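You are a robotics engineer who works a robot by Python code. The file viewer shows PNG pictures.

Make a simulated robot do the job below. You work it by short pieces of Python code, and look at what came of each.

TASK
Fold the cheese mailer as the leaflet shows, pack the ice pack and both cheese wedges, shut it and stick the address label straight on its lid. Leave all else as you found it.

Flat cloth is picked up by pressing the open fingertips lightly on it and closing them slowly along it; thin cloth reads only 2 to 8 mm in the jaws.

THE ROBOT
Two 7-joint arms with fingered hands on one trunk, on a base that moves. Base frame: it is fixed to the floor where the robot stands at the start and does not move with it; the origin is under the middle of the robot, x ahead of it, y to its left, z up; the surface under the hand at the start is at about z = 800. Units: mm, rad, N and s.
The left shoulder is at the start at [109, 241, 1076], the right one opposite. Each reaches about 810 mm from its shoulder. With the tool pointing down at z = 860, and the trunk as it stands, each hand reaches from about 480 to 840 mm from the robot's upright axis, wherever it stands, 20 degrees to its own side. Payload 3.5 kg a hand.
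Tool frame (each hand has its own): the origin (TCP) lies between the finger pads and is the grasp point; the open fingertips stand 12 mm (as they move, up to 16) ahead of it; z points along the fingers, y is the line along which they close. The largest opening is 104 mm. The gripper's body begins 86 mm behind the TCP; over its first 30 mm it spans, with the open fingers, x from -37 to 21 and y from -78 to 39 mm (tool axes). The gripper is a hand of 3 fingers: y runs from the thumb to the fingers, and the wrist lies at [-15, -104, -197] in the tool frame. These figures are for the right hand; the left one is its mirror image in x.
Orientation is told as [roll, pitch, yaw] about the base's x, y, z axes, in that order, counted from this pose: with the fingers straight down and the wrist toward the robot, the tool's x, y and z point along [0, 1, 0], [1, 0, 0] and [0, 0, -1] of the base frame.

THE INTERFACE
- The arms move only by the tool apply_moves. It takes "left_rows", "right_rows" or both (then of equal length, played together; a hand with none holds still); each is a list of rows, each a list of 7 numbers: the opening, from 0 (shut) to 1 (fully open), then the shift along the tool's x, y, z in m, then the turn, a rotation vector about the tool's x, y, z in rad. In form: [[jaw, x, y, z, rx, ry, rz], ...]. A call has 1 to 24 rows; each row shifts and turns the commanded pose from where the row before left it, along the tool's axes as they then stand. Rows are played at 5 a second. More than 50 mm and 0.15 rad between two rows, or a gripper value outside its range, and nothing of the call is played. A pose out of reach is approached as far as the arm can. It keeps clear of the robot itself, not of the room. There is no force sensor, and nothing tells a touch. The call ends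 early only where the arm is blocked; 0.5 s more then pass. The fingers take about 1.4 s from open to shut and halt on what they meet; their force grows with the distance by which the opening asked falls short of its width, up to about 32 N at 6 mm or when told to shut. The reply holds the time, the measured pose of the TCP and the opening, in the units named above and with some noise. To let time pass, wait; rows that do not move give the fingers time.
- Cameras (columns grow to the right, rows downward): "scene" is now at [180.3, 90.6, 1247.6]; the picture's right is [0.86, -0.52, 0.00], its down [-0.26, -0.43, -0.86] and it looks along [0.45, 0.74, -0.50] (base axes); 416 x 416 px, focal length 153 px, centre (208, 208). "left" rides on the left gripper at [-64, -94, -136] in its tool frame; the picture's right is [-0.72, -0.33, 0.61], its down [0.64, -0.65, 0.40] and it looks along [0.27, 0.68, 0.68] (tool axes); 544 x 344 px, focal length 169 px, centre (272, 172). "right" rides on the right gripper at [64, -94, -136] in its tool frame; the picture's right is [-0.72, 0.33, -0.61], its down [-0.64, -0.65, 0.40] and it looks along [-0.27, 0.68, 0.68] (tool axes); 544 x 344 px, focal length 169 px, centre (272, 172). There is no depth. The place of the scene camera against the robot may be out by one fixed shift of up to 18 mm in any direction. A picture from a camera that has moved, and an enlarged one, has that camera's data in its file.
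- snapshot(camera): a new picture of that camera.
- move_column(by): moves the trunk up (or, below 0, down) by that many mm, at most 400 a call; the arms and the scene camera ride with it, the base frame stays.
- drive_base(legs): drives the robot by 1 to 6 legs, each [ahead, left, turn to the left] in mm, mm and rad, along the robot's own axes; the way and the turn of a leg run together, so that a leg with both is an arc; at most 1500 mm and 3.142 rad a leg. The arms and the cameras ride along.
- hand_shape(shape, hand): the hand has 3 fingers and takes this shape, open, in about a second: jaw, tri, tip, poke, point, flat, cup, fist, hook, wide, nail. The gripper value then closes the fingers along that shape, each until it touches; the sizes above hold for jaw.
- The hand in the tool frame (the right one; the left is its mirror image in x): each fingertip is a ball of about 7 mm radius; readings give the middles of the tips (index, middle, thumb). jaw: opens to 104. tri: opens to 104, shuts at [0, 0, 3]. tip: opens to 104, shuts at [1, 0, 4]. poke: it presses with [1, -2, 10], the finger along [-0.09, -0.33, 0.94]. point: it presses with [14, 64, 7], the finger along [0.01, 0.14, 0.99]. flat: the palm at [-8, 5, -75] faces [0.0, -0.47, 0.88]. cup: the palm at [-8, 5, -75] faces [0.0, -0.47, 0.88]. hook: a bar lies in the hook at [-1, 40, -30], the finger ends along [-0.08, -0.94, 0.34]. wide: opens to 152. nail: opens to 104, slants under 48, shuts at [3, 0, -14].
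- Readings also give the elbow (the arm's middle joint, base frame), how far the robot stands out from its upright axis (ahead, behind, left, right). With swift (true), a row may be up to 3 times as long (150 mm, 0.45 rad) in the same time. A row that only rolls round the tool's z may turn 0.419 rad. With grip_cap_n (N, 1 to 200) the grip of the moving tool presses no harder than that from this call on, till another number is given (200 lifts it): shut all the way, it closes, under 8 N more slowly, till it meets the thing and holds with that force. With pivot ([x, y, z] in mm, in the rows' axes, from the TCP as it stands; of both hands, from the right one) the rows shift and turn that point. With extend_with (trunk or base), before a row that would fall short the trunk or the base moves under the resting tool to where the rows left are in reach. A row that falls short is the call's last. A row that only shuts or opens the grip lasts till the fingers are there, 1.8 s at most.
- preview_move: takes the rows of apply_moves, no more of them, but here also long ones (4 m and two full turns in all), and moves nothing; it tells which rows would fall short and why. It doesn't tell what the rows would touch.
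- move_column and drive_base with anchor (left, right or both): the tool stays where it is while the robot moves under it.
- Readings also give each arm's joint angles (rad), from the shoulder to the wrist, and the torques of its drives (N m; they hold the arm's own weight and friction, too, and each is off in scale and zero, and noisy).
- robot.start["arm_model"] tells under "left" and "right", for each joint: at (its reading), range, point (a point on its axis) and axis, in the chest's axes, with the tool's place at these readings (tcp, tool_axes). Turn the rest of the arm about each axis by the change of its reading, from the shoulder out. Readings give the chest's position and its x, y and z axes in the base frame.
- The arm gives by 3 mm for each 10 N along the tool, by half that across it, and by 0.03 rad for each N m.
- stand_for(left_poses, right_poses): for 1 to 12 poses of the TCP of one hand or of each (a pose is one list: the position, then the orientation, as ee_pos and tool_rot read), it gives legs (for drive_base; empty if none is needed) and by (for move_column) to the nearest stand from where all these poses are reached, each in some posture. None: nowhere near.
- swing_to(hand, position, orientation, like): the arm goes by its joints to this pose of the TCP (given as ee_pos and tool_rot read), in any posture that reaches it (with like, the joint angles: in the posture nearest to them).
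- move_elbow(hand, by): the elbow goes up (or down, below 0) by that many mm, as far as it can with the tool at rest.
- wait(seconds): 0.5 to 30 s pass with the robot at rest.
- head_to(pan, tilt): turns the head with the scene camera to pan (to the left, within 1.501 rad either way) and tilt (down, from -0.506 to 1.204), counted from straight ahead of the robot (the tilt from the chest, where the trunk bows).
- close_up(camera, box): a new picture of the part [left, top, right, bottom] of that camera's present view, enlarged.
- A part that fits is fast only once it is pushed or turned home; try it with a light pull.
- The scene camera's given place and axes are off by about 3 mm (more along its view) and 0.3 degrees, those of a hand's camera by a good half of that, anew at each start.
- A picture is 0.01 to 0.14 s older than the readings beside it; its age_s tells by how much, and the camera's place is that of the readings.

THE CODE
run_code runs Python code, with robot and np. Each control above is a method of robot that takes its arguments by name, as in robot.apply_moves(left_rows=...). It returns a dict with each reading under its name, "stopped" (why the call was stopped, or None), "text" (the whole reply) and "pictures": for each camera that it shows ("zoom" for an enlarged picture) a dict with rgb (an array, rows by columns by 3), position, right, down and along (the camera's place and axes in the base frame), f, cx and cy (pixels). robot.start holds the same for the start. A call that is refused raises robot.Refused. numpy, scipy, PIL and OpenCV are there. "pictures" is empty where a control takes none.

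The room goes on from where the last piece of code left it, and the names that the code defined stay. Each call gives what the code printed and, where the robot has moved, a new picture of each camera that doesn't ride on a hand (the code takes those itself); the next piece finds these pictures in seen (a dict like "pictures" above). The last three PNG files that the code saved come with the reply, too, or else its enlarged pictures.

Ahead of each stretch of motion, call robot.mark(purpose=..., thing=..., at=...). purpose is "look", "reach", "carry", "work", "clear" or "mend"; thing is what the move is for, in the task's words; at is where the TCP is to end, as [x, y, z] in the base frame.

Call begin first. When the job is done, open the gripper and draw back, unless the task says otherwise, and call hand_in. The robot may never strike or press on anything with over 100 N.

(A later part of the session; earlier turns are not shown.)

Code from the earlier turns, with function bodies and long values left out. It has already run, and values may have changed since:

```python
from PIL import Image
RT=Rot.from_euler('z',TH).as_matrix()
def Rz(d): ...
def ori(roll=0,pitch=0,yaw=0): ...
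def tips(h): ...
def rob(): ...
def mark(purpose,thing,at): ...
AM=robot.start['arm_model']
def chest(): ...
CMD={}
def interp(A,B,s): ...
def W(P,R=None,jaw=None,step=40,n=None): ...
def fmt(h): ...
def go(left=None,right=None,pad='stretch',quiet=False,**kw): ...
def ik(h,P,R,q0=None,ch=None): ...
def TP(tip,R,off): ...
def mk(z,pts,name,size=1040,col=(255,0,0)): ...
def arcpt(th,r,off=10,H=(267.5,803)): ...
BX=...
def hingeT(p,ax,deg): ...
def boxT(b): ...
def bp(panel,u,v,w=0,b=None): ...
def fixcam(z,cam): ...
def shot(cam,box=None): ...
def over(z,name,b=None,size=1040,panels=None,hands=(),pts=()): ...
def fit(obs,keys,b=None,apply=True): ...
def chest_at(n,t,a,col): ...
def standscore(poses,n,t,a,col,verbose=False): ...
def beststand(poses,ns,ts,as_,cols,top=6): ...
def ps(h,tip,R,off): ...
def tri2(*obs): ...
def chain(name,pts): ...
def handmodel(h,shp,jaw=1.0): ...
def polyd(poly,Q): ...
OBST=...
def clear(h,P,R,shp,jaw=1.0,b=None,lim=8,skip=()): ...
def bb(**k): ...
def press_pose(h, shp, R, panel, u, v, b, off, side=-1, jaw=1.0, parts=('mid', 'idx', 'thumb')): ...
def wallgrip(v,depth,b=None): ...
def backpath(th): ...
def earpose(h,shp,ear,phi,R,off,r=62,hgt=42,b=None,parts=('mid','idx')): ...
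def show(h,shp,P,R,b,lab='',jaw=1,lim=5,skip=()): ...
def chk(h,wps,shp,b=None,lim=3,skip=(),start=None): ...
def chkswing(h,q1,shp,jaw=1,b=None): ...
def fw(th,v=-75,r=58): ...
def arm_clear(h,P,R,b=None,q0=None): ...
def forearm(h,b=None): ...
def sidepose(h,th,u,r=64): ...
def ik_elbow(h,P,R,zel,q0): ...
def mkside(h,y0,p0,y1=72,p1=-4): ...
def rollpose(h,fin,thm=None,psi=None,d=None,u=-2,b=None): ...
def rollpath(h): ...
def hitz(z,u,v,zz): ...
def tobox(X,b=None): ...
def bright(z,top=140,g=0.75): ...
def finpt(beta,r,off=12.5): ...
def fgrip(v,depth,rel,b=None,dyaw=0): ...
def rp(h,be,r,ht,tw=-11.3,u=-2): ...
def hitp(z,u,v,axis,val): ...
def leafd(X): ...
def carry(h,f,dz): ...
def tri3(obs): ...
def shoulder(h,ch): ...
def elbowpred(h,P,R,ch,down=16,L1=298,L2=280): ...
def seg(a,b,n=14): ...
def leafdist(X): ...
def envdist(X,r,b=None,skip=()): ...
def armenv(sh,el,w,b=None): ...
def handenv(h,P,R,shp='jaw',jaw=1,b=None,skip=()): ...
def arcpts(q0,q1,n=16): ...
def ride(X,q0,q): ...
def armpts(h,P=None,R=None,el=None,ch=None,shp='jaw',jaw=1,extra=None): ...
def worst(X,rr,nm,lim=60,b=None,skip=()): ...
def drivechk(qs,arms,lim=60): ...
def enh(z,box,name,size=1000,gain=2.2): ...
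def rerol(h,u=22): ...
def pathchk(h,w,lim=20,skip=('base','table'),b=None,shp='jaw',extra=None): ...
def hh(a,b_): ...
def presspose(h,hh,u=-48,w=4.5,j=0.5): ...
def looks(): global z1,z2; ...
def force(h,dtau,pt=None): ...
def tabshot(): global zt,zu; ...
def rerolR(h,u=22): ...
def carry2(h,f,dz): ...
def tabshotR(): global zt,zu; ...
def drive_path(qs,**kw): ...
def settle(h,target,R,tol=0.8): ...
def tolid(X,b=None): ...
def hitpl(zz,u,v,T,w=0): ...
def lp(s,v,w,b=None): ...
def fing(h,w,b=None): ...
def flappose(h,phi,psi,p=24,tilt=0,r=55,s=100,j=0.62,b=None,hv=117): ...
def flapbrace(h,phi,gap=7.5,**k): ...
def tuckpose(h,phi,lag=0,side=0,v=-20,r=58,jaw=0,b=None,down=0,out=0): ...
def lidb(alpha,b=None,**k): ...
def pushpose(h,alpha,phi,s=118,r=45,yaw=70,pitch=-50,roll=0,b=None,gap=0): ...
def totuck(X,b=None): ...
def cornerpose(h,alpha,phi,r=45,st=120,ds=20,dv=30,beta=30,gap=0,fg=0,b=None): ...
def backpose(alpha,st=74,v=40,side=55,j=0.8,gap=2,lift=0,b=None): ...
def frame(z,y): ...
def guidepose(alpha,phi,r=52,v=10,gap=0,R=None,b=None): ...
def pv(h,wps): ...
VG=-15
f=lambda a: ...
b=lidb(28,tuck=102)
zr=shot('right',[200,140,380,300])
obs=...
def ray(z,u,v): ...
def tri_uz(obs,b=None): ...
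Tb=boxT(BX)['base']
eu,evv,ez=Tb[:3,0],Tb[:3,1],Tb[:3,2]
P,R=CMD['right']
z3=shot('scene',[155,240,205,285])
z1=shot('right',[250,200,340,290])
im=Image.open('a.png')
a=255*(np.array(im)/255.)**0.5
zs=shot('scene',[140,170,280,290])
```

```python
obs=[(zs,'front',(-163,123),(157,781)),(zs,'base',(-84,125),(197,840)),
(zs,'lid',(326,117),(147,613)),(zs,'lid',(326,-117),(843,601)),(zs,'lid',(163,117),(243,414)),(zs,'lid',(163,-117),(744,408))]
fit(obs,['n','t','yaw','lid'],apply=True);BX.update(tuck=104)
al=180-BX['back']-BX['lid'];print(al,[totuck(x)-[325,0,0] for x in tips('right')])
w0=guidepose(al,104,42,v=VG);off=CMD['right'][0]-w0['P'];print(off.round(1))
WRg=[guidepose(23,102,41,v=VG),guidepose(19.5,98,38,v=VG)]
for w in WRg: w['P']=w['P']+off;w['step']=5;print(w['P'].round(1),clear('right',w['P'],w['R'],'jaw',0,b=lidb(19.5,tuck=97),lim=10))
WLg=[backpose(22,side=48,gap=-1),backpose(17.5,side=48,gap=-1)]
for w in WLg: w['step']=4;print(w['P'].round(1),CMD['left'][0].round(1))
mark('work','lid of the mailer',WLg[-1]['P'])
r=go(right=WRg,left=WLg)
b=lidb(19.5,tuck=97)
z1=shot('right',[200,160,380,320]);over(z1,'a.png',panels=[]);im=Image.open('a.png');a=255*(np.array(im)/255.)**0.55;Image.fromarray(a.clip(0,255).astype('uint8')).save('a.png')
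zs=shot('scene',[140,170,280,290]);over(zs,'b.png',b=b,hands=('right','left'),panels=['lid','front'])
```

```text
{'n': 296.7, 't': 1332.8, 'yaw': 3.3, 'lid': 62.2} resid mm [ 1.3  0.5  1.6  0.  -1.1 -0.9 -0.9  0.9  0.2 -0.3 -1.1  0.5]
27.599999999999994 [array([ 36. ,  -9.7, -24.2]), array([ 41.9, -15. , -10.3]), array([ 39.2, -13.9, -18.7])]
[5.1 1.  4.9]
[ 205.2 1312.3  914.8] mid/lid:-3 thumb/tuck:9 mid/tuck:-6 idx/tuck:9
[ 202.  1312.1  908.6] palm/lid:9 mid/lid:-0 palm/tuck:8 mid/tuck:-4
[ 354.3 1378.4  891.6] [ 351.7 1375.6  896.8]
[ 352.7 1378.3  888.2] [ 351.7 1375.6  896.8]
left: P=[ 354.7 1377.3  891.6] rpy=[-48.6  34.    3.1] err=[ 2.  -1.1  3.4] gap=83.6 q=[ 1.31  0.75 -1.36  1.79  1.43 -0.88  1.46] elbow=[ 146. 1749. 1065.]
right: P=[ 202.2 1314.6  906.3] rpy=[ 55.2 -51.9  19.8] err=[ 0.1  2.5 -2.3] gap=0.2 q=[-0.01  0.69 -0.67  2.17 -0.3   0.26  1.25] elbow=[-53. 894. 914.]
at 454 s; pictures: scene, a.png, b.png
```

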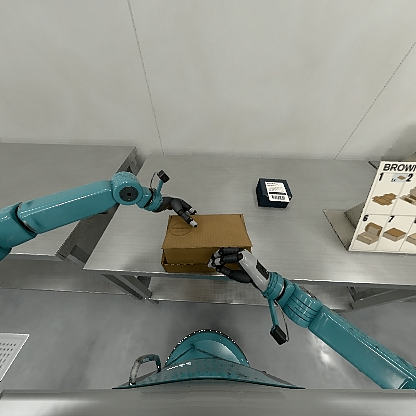

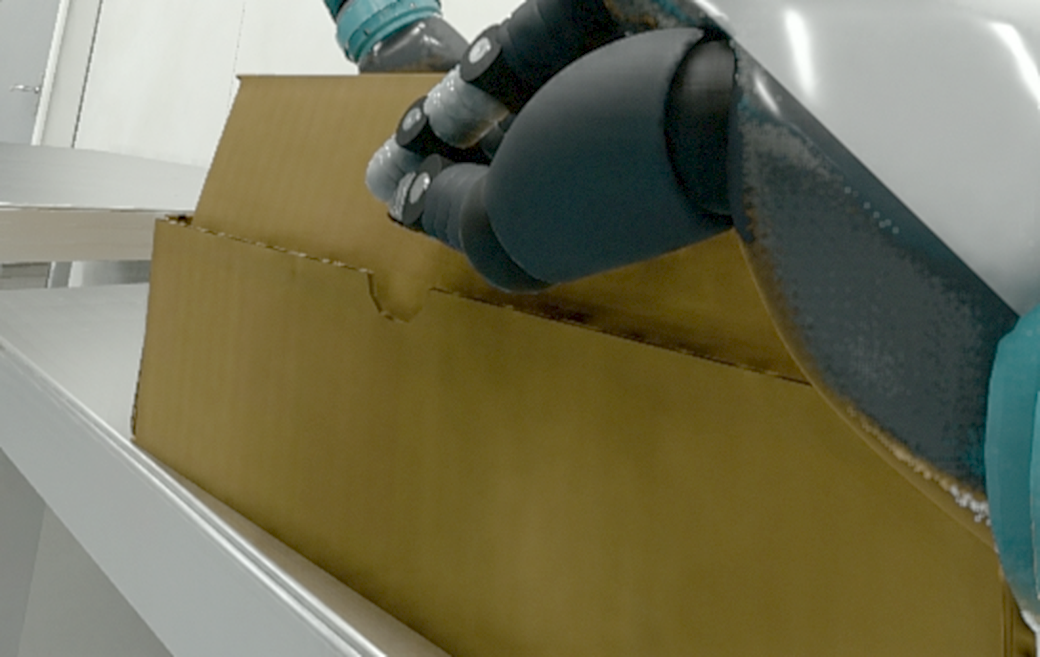

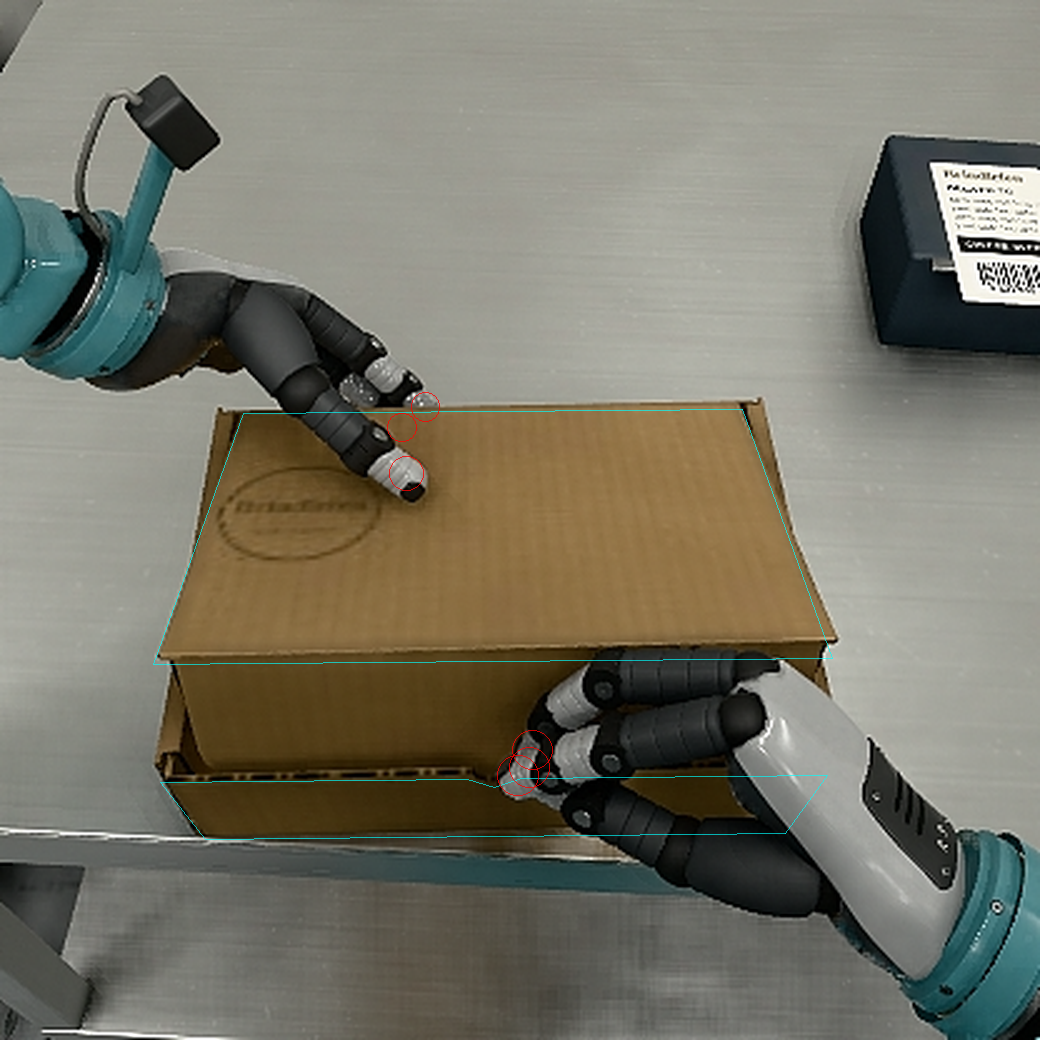

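```python
obs=[(zs,'front',(-163,123),(159,781)),(zs,'base',(-84,125),(198,839)),
(zs,'lid',(326,117),(159,658)),(zs,'lid',(326,-117),(836,639)),(zs,'lid',(163,117),(238,412)),(zs,'lid',(163,-117),(742,404))]
fit(obs,['n','t','yaw','lid'],apply=True);BX.update(tuck=96)
Tb=boxT(BX)['base'];eu,evv,ez=Tb[:3,0],Tb[:3,1],Tb[:3,2]
P,R=CMD['right']
WRg=[W(P-eu*16-evv*10,R,0,step=8),W(P-eu*26-evv*70+ez*14,R,0,step=14)]
WLg=[backpose(17,side=46,gap=1),backpose(10,side=44,gap=1),backpose(3,side=42,gap=1),backpose(-5,side=40,gap=1)]
for w in WLg: w['step']=5
print(pv('right',WRg),pv('left',WLg),clear('left',WLg[-1]['P'],WLg[-1]['R'],'jaw',0.8,b=lidb(0,tuck=88),lim=10))
r=go(right=WRg[:1],quiet=True)
mark('work','lid of the mailer',WLg[-1]['P'])
r=go(right=WRg[1:],left=WLg)
b=lidb(0,tuck=88)
z1=shot('right',[170,140,380,320]);over(z1,'a.png',panels=[]);im=Image.open('a.png');a=255*(np.array(im)/255.)**0.6;Image.fromarray(a.clip(0,255).astype('uint8')).save('a.png')
zs=shot('scene',[140,170,280,290]);over(zs,'b.png',b=b,hands=('right','left'),panels=['lid','front'])
zl=shot('left');over(zl,'c.png',panels=[])
```

```text
{'n': 298.4, 't': 1333.3, 'yaw': 4.0, 'lid': 69.1} resid mm [ 1.4  0.2  1.9  0.1 -2.  -0.8 -0.9  1.   1.4  0.3 -1.8  0.1]
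every row is in reach every row is in reach mid/back:1 idx/back:6 thumb/lid:-6
left: P=[ 350.3 1378.1  869.3] rpy=[-40.5  25.    4.2] err=[-0.1 -0.9  2.1] gap=83.0 q=[ 1.31  0.73 -1.42  1.86  1.17 -0.89  1.53] elbow=[ 149. 1743. 1061.]
right: P=[ 181.7 1242.4  921.8] rpy=[ 55.3 -51.7  19.9] err=[ 0.7  2.  -0.8] gap=0.2 q=[-0.28  0.86 -0.39  2.26 -0.24  0.43  1.29] elbow=[-98. 845. 961.]
at 457 s; pictures: scene, a.png, b.png, c.png
```

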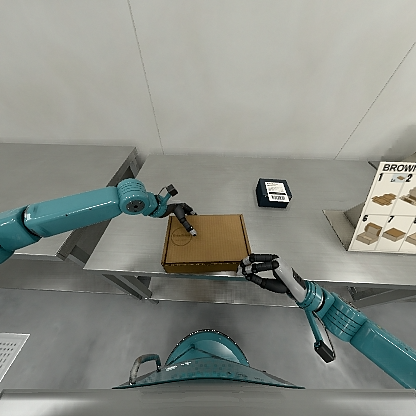

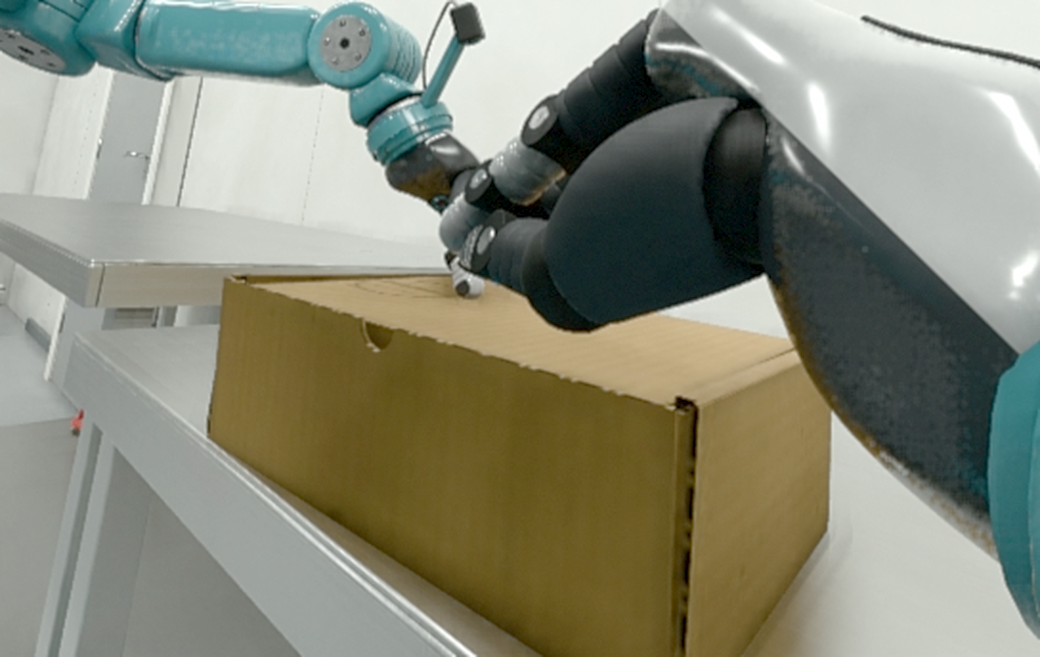

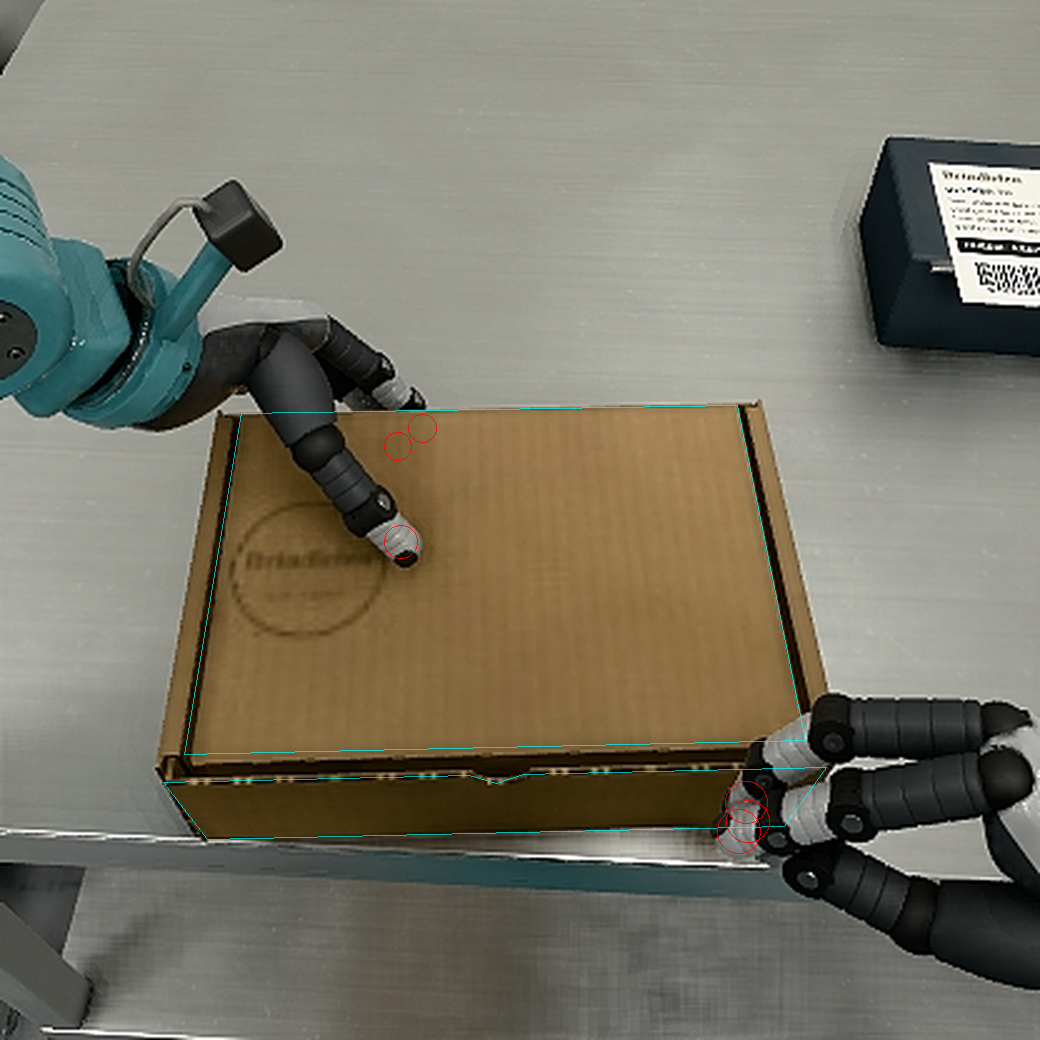

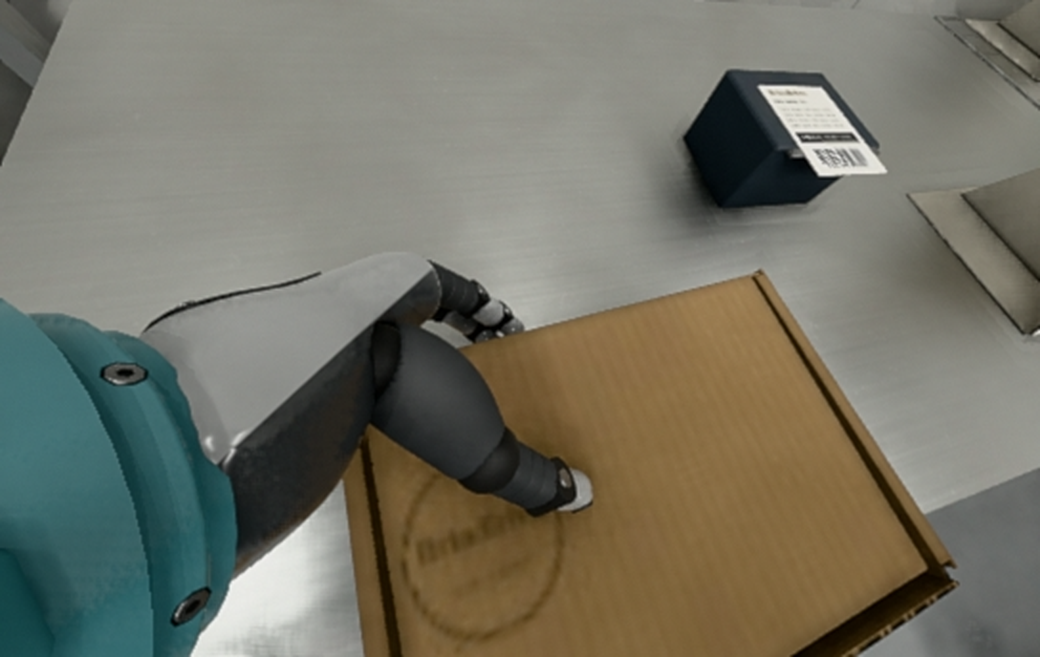

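```python
P,R=CMD['left'];n_=np.array([1.,0,0]);z_=np.array([0,0,1.])
WLg=[W(P-z_*3+n_*2,R,None,step=4),W(P-z_*3+n_*34,R,None,step=8)]
mark('work','shut mailer',WLg[-1]['P'])
r=go(left=WLg)
mark('clear','shut mailer',WLg[-1]['P']+z_*70+np.array([0,50,0]))
P2=WLg[-1]['P']
r=go(left=[W(P2+z_*14+n_*4,R,None,step=8),W(P2+z_*70+np.array([8,45,0]),R,0.6,step=22)])
z1=shot('right',[170,140,380,320]);over(z1,'a.png',panels=[]);im=Image.open('a.png');a=255*(np.array(im)/255.)**0.6;Image.fromarray(a.clip(0,255).astype('uint8')).save('a.png')
zs=shot('scene',[150,165,300,285]);over(zs,'b.png',panels=[])
zl=shot('left');over(zl,'c.png',panels=[])
```

```text
left: P=[ 381.2 1378.9  868.4] rpy=[-40.5  25.4   3.7] err=[-3.2 -0.1  4.2] gap=84.0 q=[ 1.34  0.67 -1.43  1.7   1.28 -0.87  1.41] elbow=[ 164. 1732. 1064.]
left: P=[ 391.8 1424.4  933.6] rpy=[-40.1  24.7   4.1] err=[-0.6  0.4 -0.6] gap=55.5 q=[ 1.43  0.79 -1.34  1.75  1.44 -0.99  1.31] elbow=[ 147. 1760. 1096.]
at 460 s; pictures: scene, a.png, b.png, c.png
```

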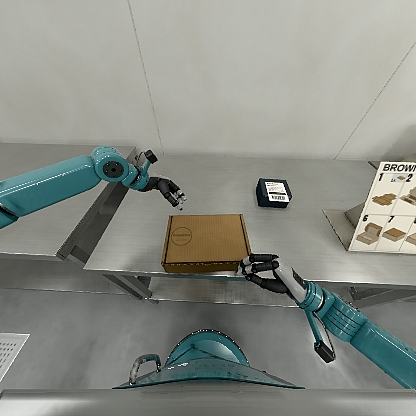

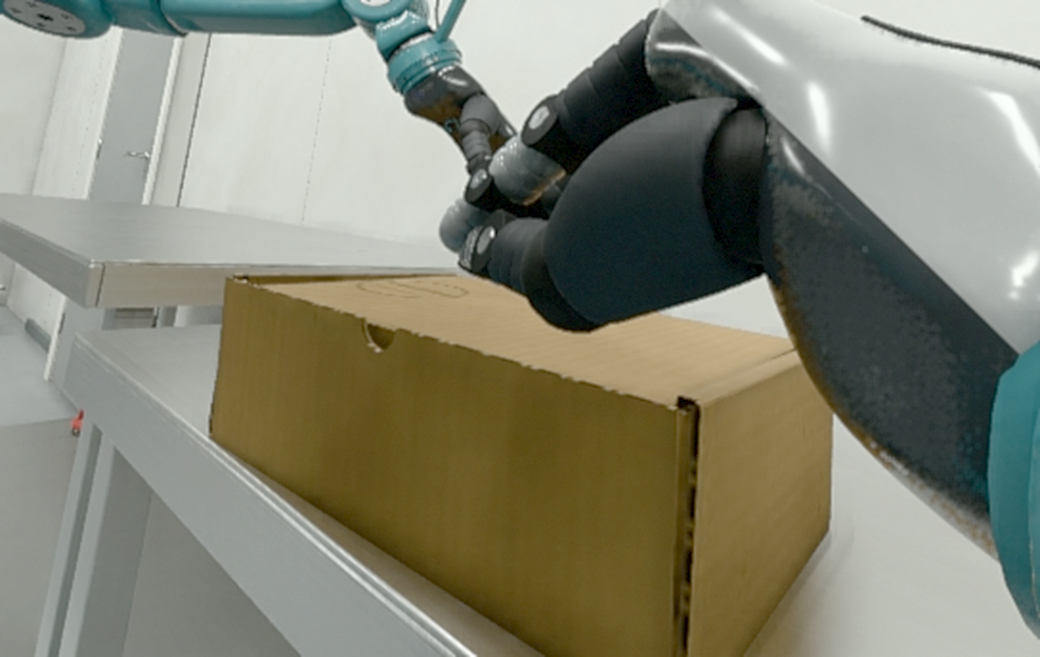

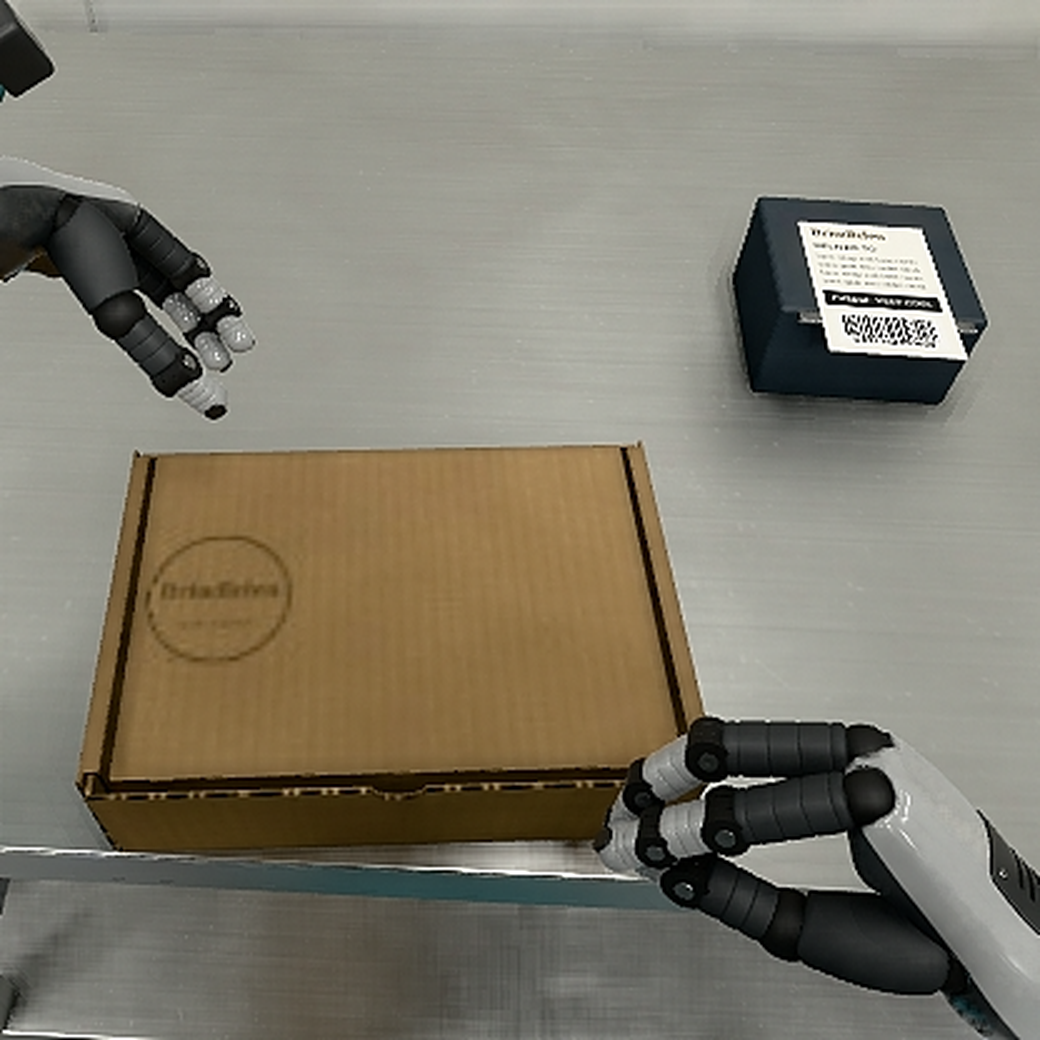

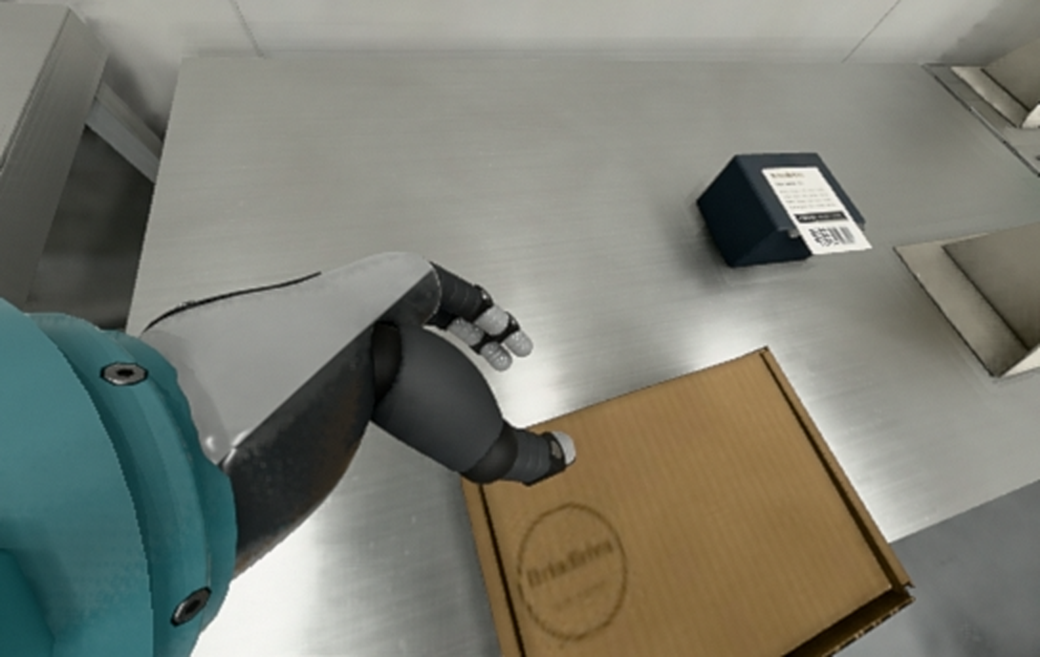

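```python
za=shot('scene',[250,170,300,220]);over(za,'a.png',panels=[])
zb=shot('left',[350,65,470,150]);over(zb,'b.png',panels=[])
zc=shot('right');over(zc,'c.png',panels=[])
print(RT.T@np.array(zb['position']),RT.T@np.array(za['position']))
```

```text
[ 363.772 1460.671 1104.7  ] [  46.955 1316.219 1300.7  ]
at 460 s; pictures: a.png, b.png, c.png
```

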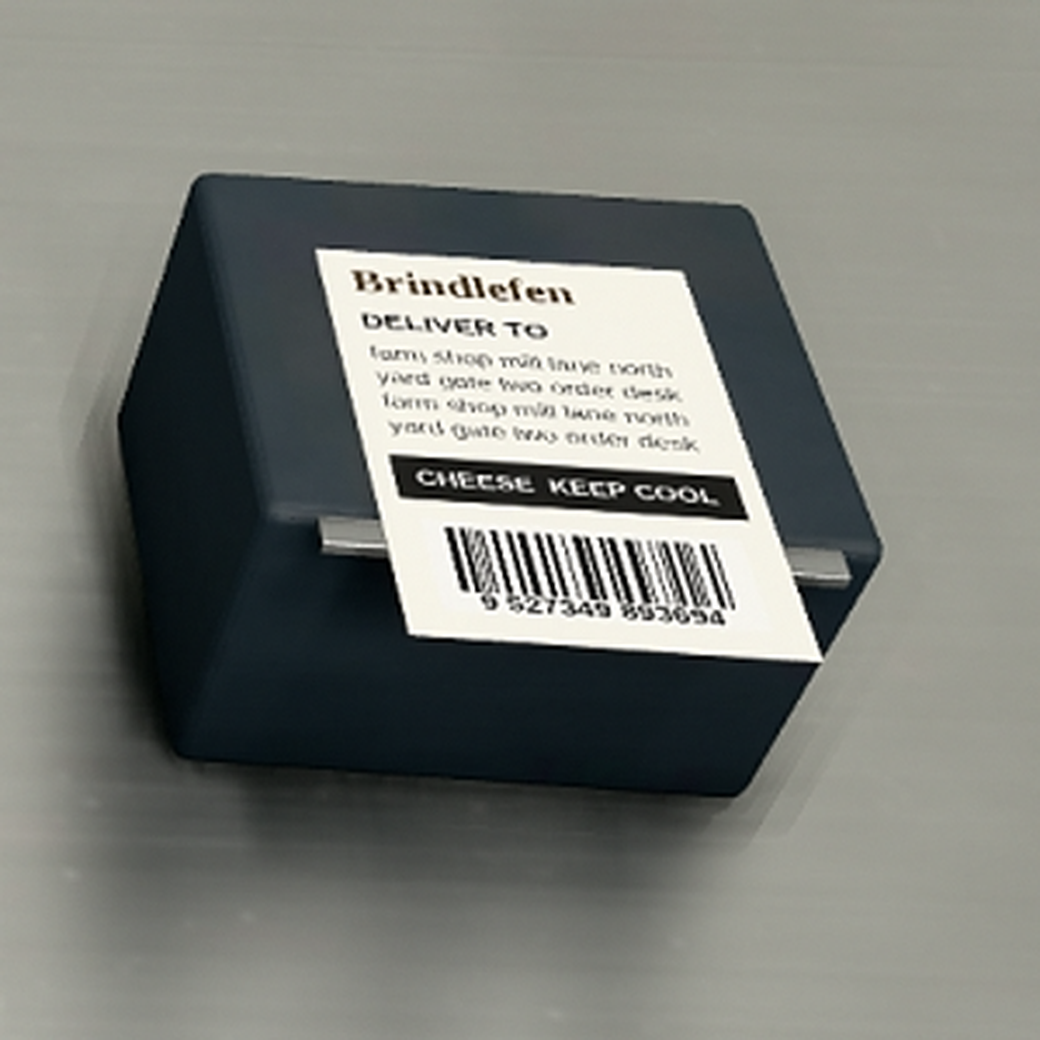

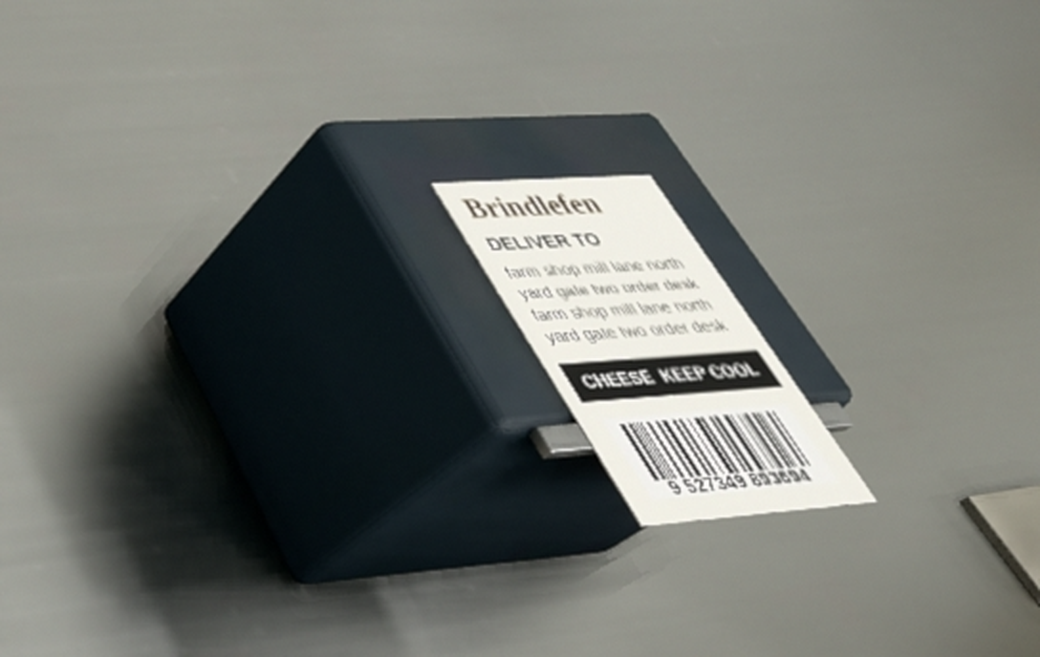

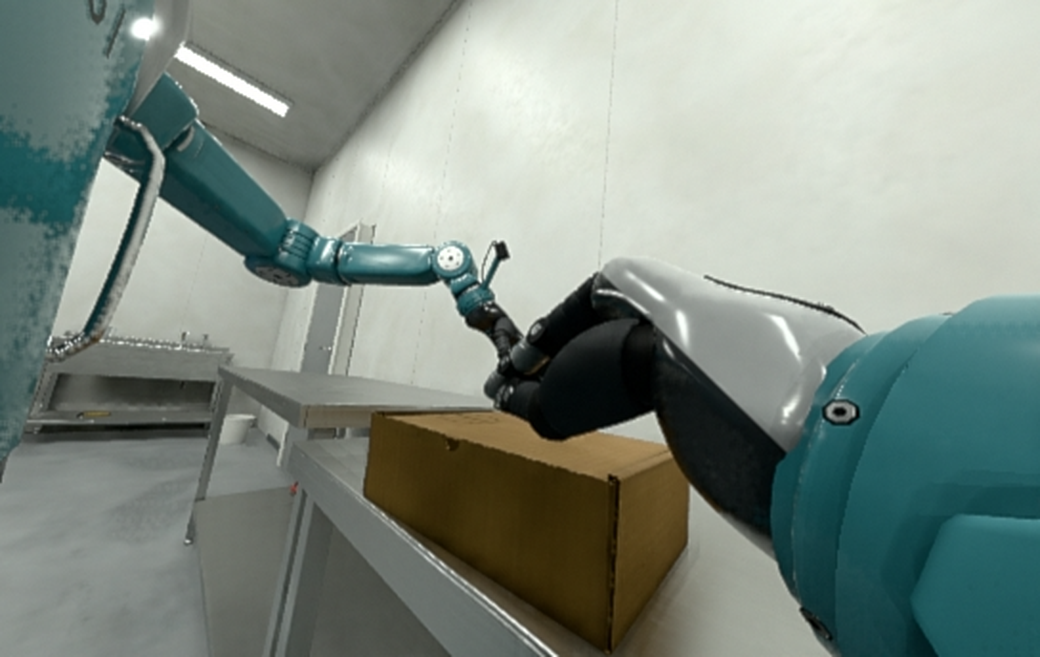

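```python
def tri(obs):
    A=np.zeros((3,3));c=np.zeros(3);rs=[]
    for z,u,v in obs:
        o,d=ray(z,u,v);d=d/np.linalg.norm(d);M=np.eye(3)-np.outer(d,d);A+=M;c+=M@o;rs.append((o,M))
    X=np.linalg.solve(A,c);return X.round(1),round(max(np.linalg.norm(M@(X-o)) for o,M in rs),1)
def atz(z,u,v,h):
    o,d=ray(z,u,v);return (o+d*(h-o[2])/d[2]).round(1)
pts={'BL':((315,250),(431,182)),'BR':((682,271),(651,175)),'FL':((410,634),(645,526)),'FR':((824,662),(877,501)),'peelL':((323,541),(550,447)),'peelR':((849,572),(851,423)),'baseFL':((180,757),(302,583)),'baseFR':((742,797),(605,549))}
for k,(a,b_) in pts.items(): print(k,tri([(za,*a),(zb,*b_)]),atz(za,*a,873 if 'base' not in k else 800),atz(zb,*b_,873 if 'base' not in k else 800))
obs=[(zs,'lid',(163,117),(157,457)),(zs,'lid',(163,-117),(621,448)),(zs,'lid',(326,117),(110,778)),(zs,'front',(-163,123),(88,797)),(zs,'base',(-84,125),(116,848)),(zs,'front',(-153,0),(399,797))]
b=lidb(0,tuck=88)
fit(obs,['n','t','yaw'],b=b,apply=False)
for p in[(157,457),(621,448),(110,778),(620,766)]: print(atz(zs,*p,883))
```

```text
BL (array([ 590.9, 1090.2,  873.3]), np.float64(3.0)) [ 586.5 1091.7  873. ] [ 595.3 1085.4  873. ]
BR (array([ 585.8, 1015.7,  874.7]), np.float64(2.9)) [ 583.2 1016.5  873. ] [ 591.5 1007.4  873. ]
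FL (array([ 475.2, 1095.6,  874.4]), np.float64(2.1)) [ 473.7 1096.3  873. ] [ 478.  1090.2  873. ]
FR (array([ 472. , 1020.2,  874.4]), np.float64(2.5)) [ 470.  1021.2  873. ] [ 475.  1013.4  873. ]
peelL (array([ 502. , 1105.8,  872.5]), np.float64(2.4)) [ 498.1 1107.6  873. ] [ 504.3 1103.1  873. ]
peelR (array([ 496.6, 1008.1,  873.7]), np.float64(2.2)) [ 494.3 1009.2  873. ] [ 499.3 1002.8  873. ]
baseFL (array([ 510.3, 1113.9,  799.9]), np.float64(2.1)) [ 507.6 1115.3  800. ] [ 512.2 1111.5  800. ]
baseFR (array([505.7, 997.5, 799.4]), np.float64(2.6)) [501.8 999.8 800. ] [507.9 994.7 800. ]
{'n': 299.0, 't': 1332.4, 'yaw': 4.1} resid mm [ 0.3 -1.  -0.1 -0.8 -1.8 -2.2 -0.7  0.7  3.   2.  -0.8  0.9]
[ 372.1 1454.8  883. ]
[ 389. 1222.  883.]
[ 209.1 1440.9  883. ]
[ 223.7 1236.9  883. ]
at 460 s; pictures: none, as the robot has not moved
```

```python
BX.update(n=299.0,t=1332.4,yaw=4.1,tuck=88);BX.update(lid=180-BX['back']-(-0.5))
print(rob(),OBST)
LY=-2.6;LF=np.array([473.,1057,873.5]);lu=Rz(LY)@[1,0,0]
Rp=ori(0,-64,LY);Pp=TP(LF+lu*13,Rp,[-1,-0.5,3.5])
Rq=ori(0,-70,BX['yaw']);cen=lp(81.5,-19,-3);eu=Rz(BX['yaw'])@[1,0,0]
far=cen+eu*57.5;Pq=TP(far-Rq[:,2]*102,Rq,[-1,-0.5,3.5]);print(cen,Pp,Pq)
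lo,hi=np.array(AM['right']['range']).T
c0,Rc0=chest()
for dn,dt in[(0,0),(-70,0),(-110,0),(-110,40),(-110,-60)]:
    ch=(c0+[dn,dt,0],Rc0);q=None
    for P,R in[(Pp-Rp[:,2]*60,Rp),(Pp,Rp),(Pq+[0,0,50],Rq),(Pq,Rq),(Pq-eu*40,Rq)]:
        q,e,el=ik('right',P,R,q,ch=ch);print(dn,dt,q.round(2),round(e,1),el.round(),np.minimum(q-lo,hi-q).min().round(2),'cam-chest',round(np.linalg.norm(P+R@[64,-94,-136]-ch[0])),(P+R@[-15,-104,-197]).round())
```

```text
[-130.802 1309.169    0.053] {'table': ((205, 400, 762), (900, 1725, 800)), 'side': ((228, 1800, 810), (1000, 3000, 852)), 'disp': ((497, 1003, 800), (622, 1122, 886)), 'label': ((465, 1028, 876), (600, 1100, 888))}
[ 302.554 1313.606  884.288] [ 483.108 1057.542  875.484] [ 261.122 1311.639  920.841]
0 0 [-0.03  0.06  0.06  1.99 -1.   -0.07  1.05] 0.0 [ -72. 1051.  859.] 0.46 cam-chest 482 [ 206. 1055.  895.]
0 0 [ 0.15 -0.03  0.14  1.73 -0.75  0.07  0.73] 0.0 [ -19. 1078.  858.] 0.37 cam-chest 537 [ 260. 1053.  868.]
0 0 [-0.31 -0.05 -0.82  2.2   1.09  0.58 -1.66] 0.0 [-165. 1101.  885.] 0.31 cam-chest 295 [  42. 1281.  940.]
0 0 [-0.12  0.15 -0.96  2.05  1.19  0.88 -1.57] 0.0 [-111. 1047.  866.] 0.47 cam-chest 336 [  42. 1281.  890.]
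0 0 [-0.15  0.22 -1.08  2.09  1.15  1.01 -1.59] 0.0 [-120. 1027.  871.] 0.43 cam-chest 317 [   2. 1278.  890.]
-70 0 [ 0.2   0.06  0.05  1.76 -0.95 -0.06  1.  ] 0.0 [ -72. 1055.  860.] 0.46 cam-chest 534 [ 206. 1055.  895.]
-70 0 [ 0.39 -0.03  0.16  1.44 -0.59  0.12  0.54] 0.0 [ -19. 1081.  872.] 0.37 cam-chest 591 [ 260. 1053.  868.]
-70 0 [ 0.    0.02 -0.8   2.09  1.47  0.69 -1.84] 0.0 [-142. 1086.  859.] 0.42 cam-chest 340 [  42. 1281.  940.]
-70 0 [ 0.13  0.17 -0.95  1.95  1.43  0.92 -1.62] 0.0 [-106. 1045.  859.] 0.57 cam-chest 376 [  42. 1281.  890.]
-70 0 [ 0.07  0.22 -1.04  2.02  1.38  1.   -1.63] 0.0 [-124. 1030.  860.] 0.5 cam-chest 352 [   2. 1278.  890.]
-110 0 [ 0.34  0.02  0.09  1.6  -0.79 -0.01  0.8 ] 0.0 [ -73. 1066.  868.] 0.42 cam-chest 565 [ 206. 1055.  895.]
-110 0 [ 0.53 -0.01  0.16  1.24 -0.39  0.17  0.32] 0.0 [ -18. 1078.  889.] 0.39 cam-chest 623 [ 260. 1053.  868.]
-110 0 [ 0.23  0.11 -0.87  2.01 -1.5  -0.84  1.3 ] 0.0 [-114. 1063.  860.] 0.5 cam-chest 370 [  42. 1281.  940.]
-110 0 [ 0.31  0.21 -1.01  1.86 -1.56 -1.    1.54] 0.0 [ -92. 1036.  866.] 0.61 cam-chest 403 [  42. 1281.  890.]
-110 0 [ 0.25  0.25 -1.08  1.95 -1.6  -1.08  1.51] 0.0 [-110. 1023.  864.] 0.56 cam-chest 376 [   2. 1278.  890.]
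-110 40 [ 0.33  0.13  0.1   1.58 -0.69  0.01  0.81] 0.0 [ -73. 1072.  871.] 0.54 cam-chest 579 [ 206. 1055.  895.]
-110 40 [ 0.53  0.07  0.17  1.22 -0.49  0.19  0.51] 0.0 [ -17. 1091.  890.] 0.48 cam-chest 636 [ 260. 1053.  868.]
-110 40 [ 0.08  0.1  -0.69  2.1   1.64  0.65 -1.85] 0.0 [-154. 1099.  858.] 0.41 cam-chest 366 [  42. 1281.  940.]
-110 40 [ 0.15  0.23 -0.81  1.95  1.5   0.81 -1.57] 0.0 [-135. 1065.  861.] 0.56 cam-chest 400 [  42. 1281.  890.]
-110 40 [ 0.08  0.28 -0.88  2.04  1.46  0.88 -1.58] 0.0 [-157. 1049.  864.] 0.47 cam-chest 373 [   2. 1278.  890.]
-110 -60 [ 0.35 -0.17  0.1   1.59 -0.69  0.01  0.51] 0.1 [ -73. 1064.  873.] 0.23 cam-chest 549 [ 206. 1055.  895.]
-110 -60 [ 0.53 -0.1   0.08  1.23  0.16  0.18 -0.29] 0.0 [ -19. 1047.  890.] 0.3 cam-chest 608 [ 260. 1053.  868.]
-110 -60 [ 0.34 -0.01 -1.    1.84  1.61  0.97 -1.82] 0.0 [ -85. 1042.  866.] 0.39 cam-chest 383 [  42. 1281.  940.]
-110 -60 [ 0.44  0.07 -1.15  1.69  1.6   1.13 -1.61] 0.0 [ -59. 1020.  872.] 0.48 cam-chest 415 [  42. 1281.  890.]
-110 -60 [ 0.36  0.1  -1.2   1.78  1.55  1.18 -1.66] 0.0 [ -83. 1012.  865.] 0.5 cam-chest 389 [   2. 1278.  890.]
at 460 s; pictures: none, as the robot has not moved
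```

```python
OBST['disp']=((505,997,800),(622,1118,872));OBST['label']=((471,1016,872),(590,1096,875))
q1=np.array([-226,1355,0.03])
drivechk([rob(),q1],{'L':armpts('left',jaw=0.55),'R':armpts('right',jaw=0)},lim=30)
mark('reach','address label',Pp)
r=drive_path([q1])
print(fmt('left'));print(fmt('right'))
zs=shot('scene',[160,150,310,260]);over(zs,'b.png',panels=['lid','front'],pts=[LF])
za=shot('scene',[250,160,300,205]);over(za,'a.png',panels=[])
zb=shot('left');over(zb,'c.png',panels=['lid'])
```

```text
max n -131.0
{'L:mid/back': (21, 6), 'L:mid/lid': (19, 7), 'L:mid/dL': (21, 8), 'L:mid/sL': (20, 11), 'L:idx/lid': (29, 7)}
drive None [-227.426 1353.969    0.032]
left: P=[ 299.6 1460.   932.2] rpy=[-40.2  24.8   2.8] err=[0. 0. 0.] gap=62.6 q=[ 1.43  0.79 -1.34  1.75  1.44 -0.99  1.31] elbow=[  63. 1798. 1097.]
right: P=[  85.3 1282.8  920.4] rpy=[ 55.3 -51.7  18.5] err=[0. 0. 0.] gap=0.2 q=[-0.28  0.86 -0.39  2.26 -0.24  0.43  1.29] elbow=[-200.  896.  961.]
at 461 s; pictures: scene, b.png, a.png, c.png
```

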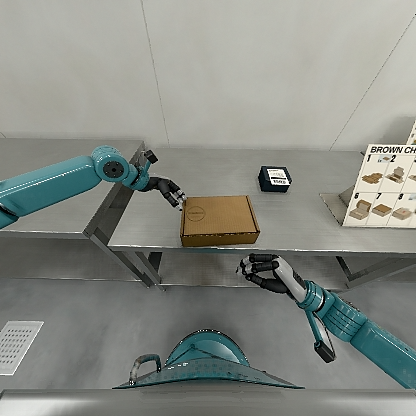

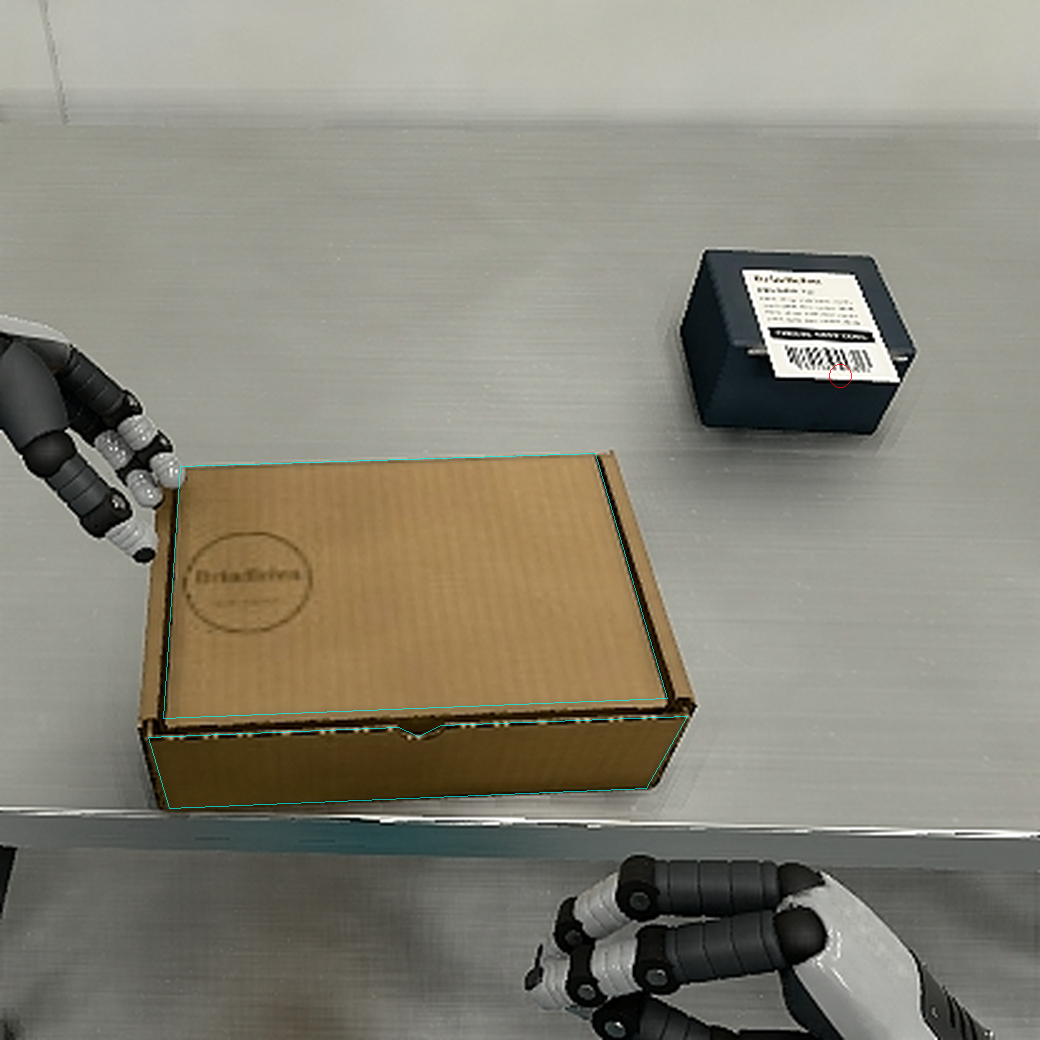

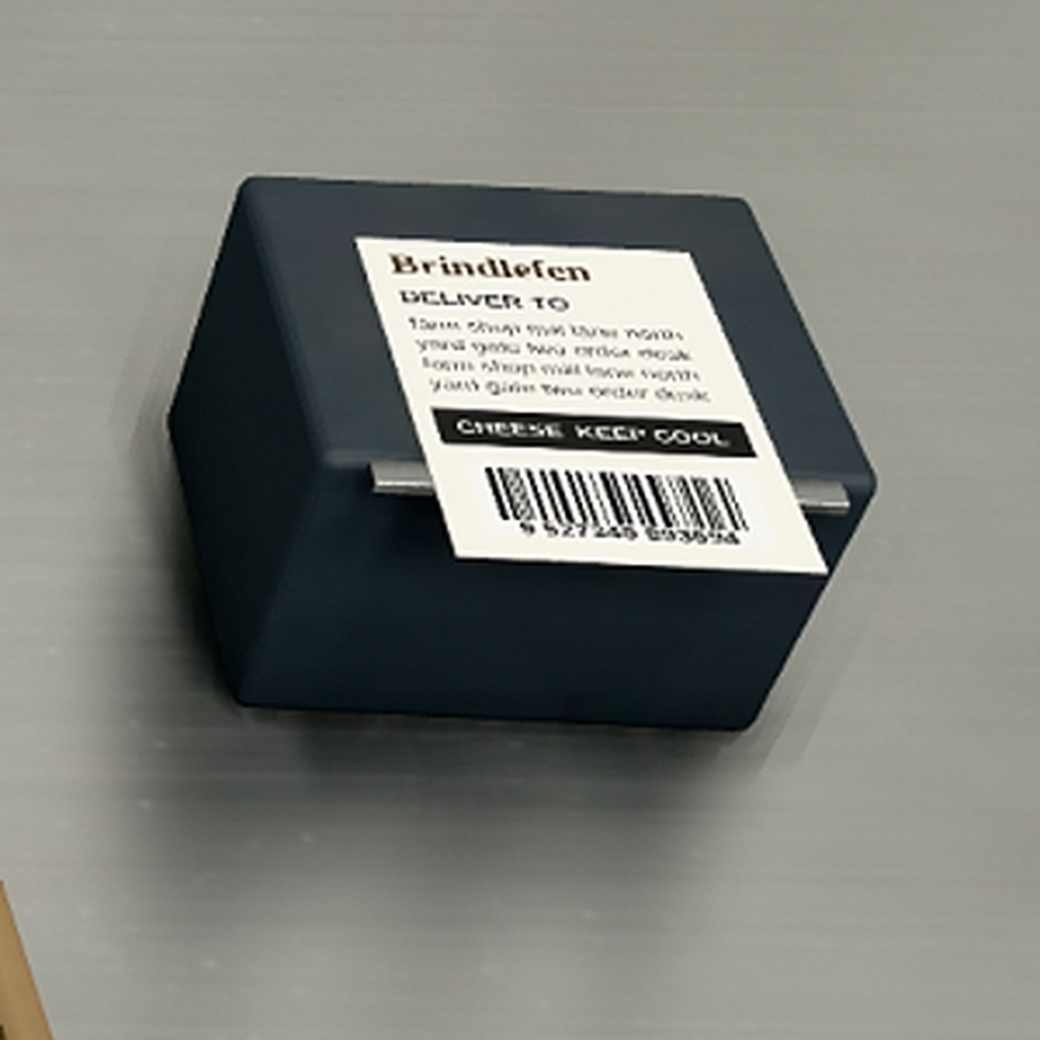

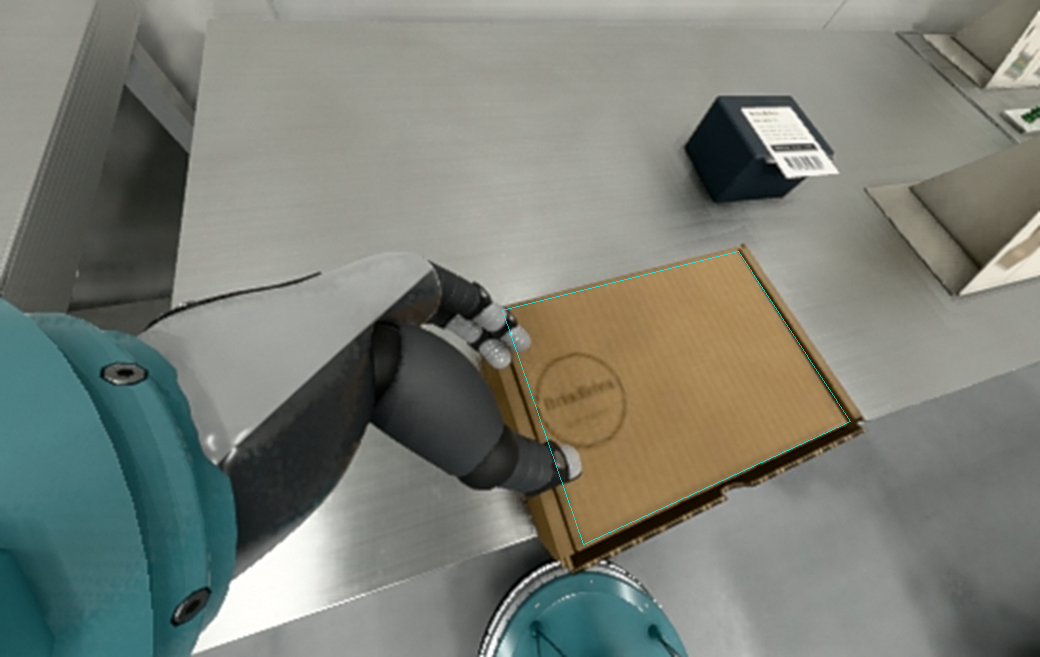

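```python
C_={k:atz(za,*p,873.5) for k,p in{'BL':(355,238),'BR':(692,253),'FL':(456,557),'FR':(828,573)}.items()};print(C_)
LF=(C_['FL']+C_['FR'])/2+[1,0,0];d=(C_['BL']+C_['BR'])/2-(C_['FL']+C_['FR'])/2;LY=np.degrees(np.arctan2(d[1],d[0]));print(LF,LY,np.linalg.norm(d))
lu=Rz(LY)@[1,0,0];Rp=ori(0,-64,LY);Pp=TP(LF+lu*13,Rp,[-1,-0.5,3.5])
P,R=CMD['right'];f=lambda a:interp((P,R),(Pp,Rp),a)[1]
WRl=[W([190,1120,935],f(0.55),0.2,step=45),W([320,1066,905],f(0.95),0.42,step=45),W(Pp-lu*52,Rp,0.42,step=35)]
pathchk('right',WRl+[W(Pp,Rp,0.42)],lim=25,skip=())
RL=ori(0,-35,BX['yaw']-72)
def presspt(s,v,h_,R=None): return TP(lp(s,v,-3-7.5-h_),RL if R is None else R,[0,-8,3])
WLl=[W(presspt(40,95,45),RL,0,step=30)]
pathchk('left',WLl+[W(presspt(40,-19,20),RL),W(presspt(40,-19,0),RL),W(presspt(130,-45,0),RL)],lim=15,skip=())
```

```text
{'BL': array([ 585. , 1092.1,  873.5]), 'BR': array([ 581. , 1016.3,  873.5]), 'FL': array([ 471.5, 1097.3,  873.5]), 'FR': array([ 468.3, 1022. ,  873.5])}
[ 470.9  1059.65  873.5 ] -2.7588031885886726 113.23123464839553
right 17 {'fore/table': (22, 14), 'flange/table': (20, 14), 'mid/label': (18, 15), 'idx/label': (18, 15), 'mid/disp': (22, 16), 'idx/disp': (22, 16), 'thumb/label': (17, 16)}
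right every row is in reach
right fingertips at the last pose, as now bent (base frame): [[159.0, 1161.0, 876.0], [163.0, 1145.0, 876.0], [158.0, 1153.0, 875.0]]
left 20 {'mid/lid': (10, 16), 'idx/lid': (10, 16), 'thumb/lid': (1, 17)}
left every row is in reach
left fingertips at the last pose, as now bent (base frame): [[-103.0, 1269.0, 918.0], [-89.0, 1279.0, 919.0], [-138.0, 1323.0, 875.0]]
at 461 s; pictures: scene
```

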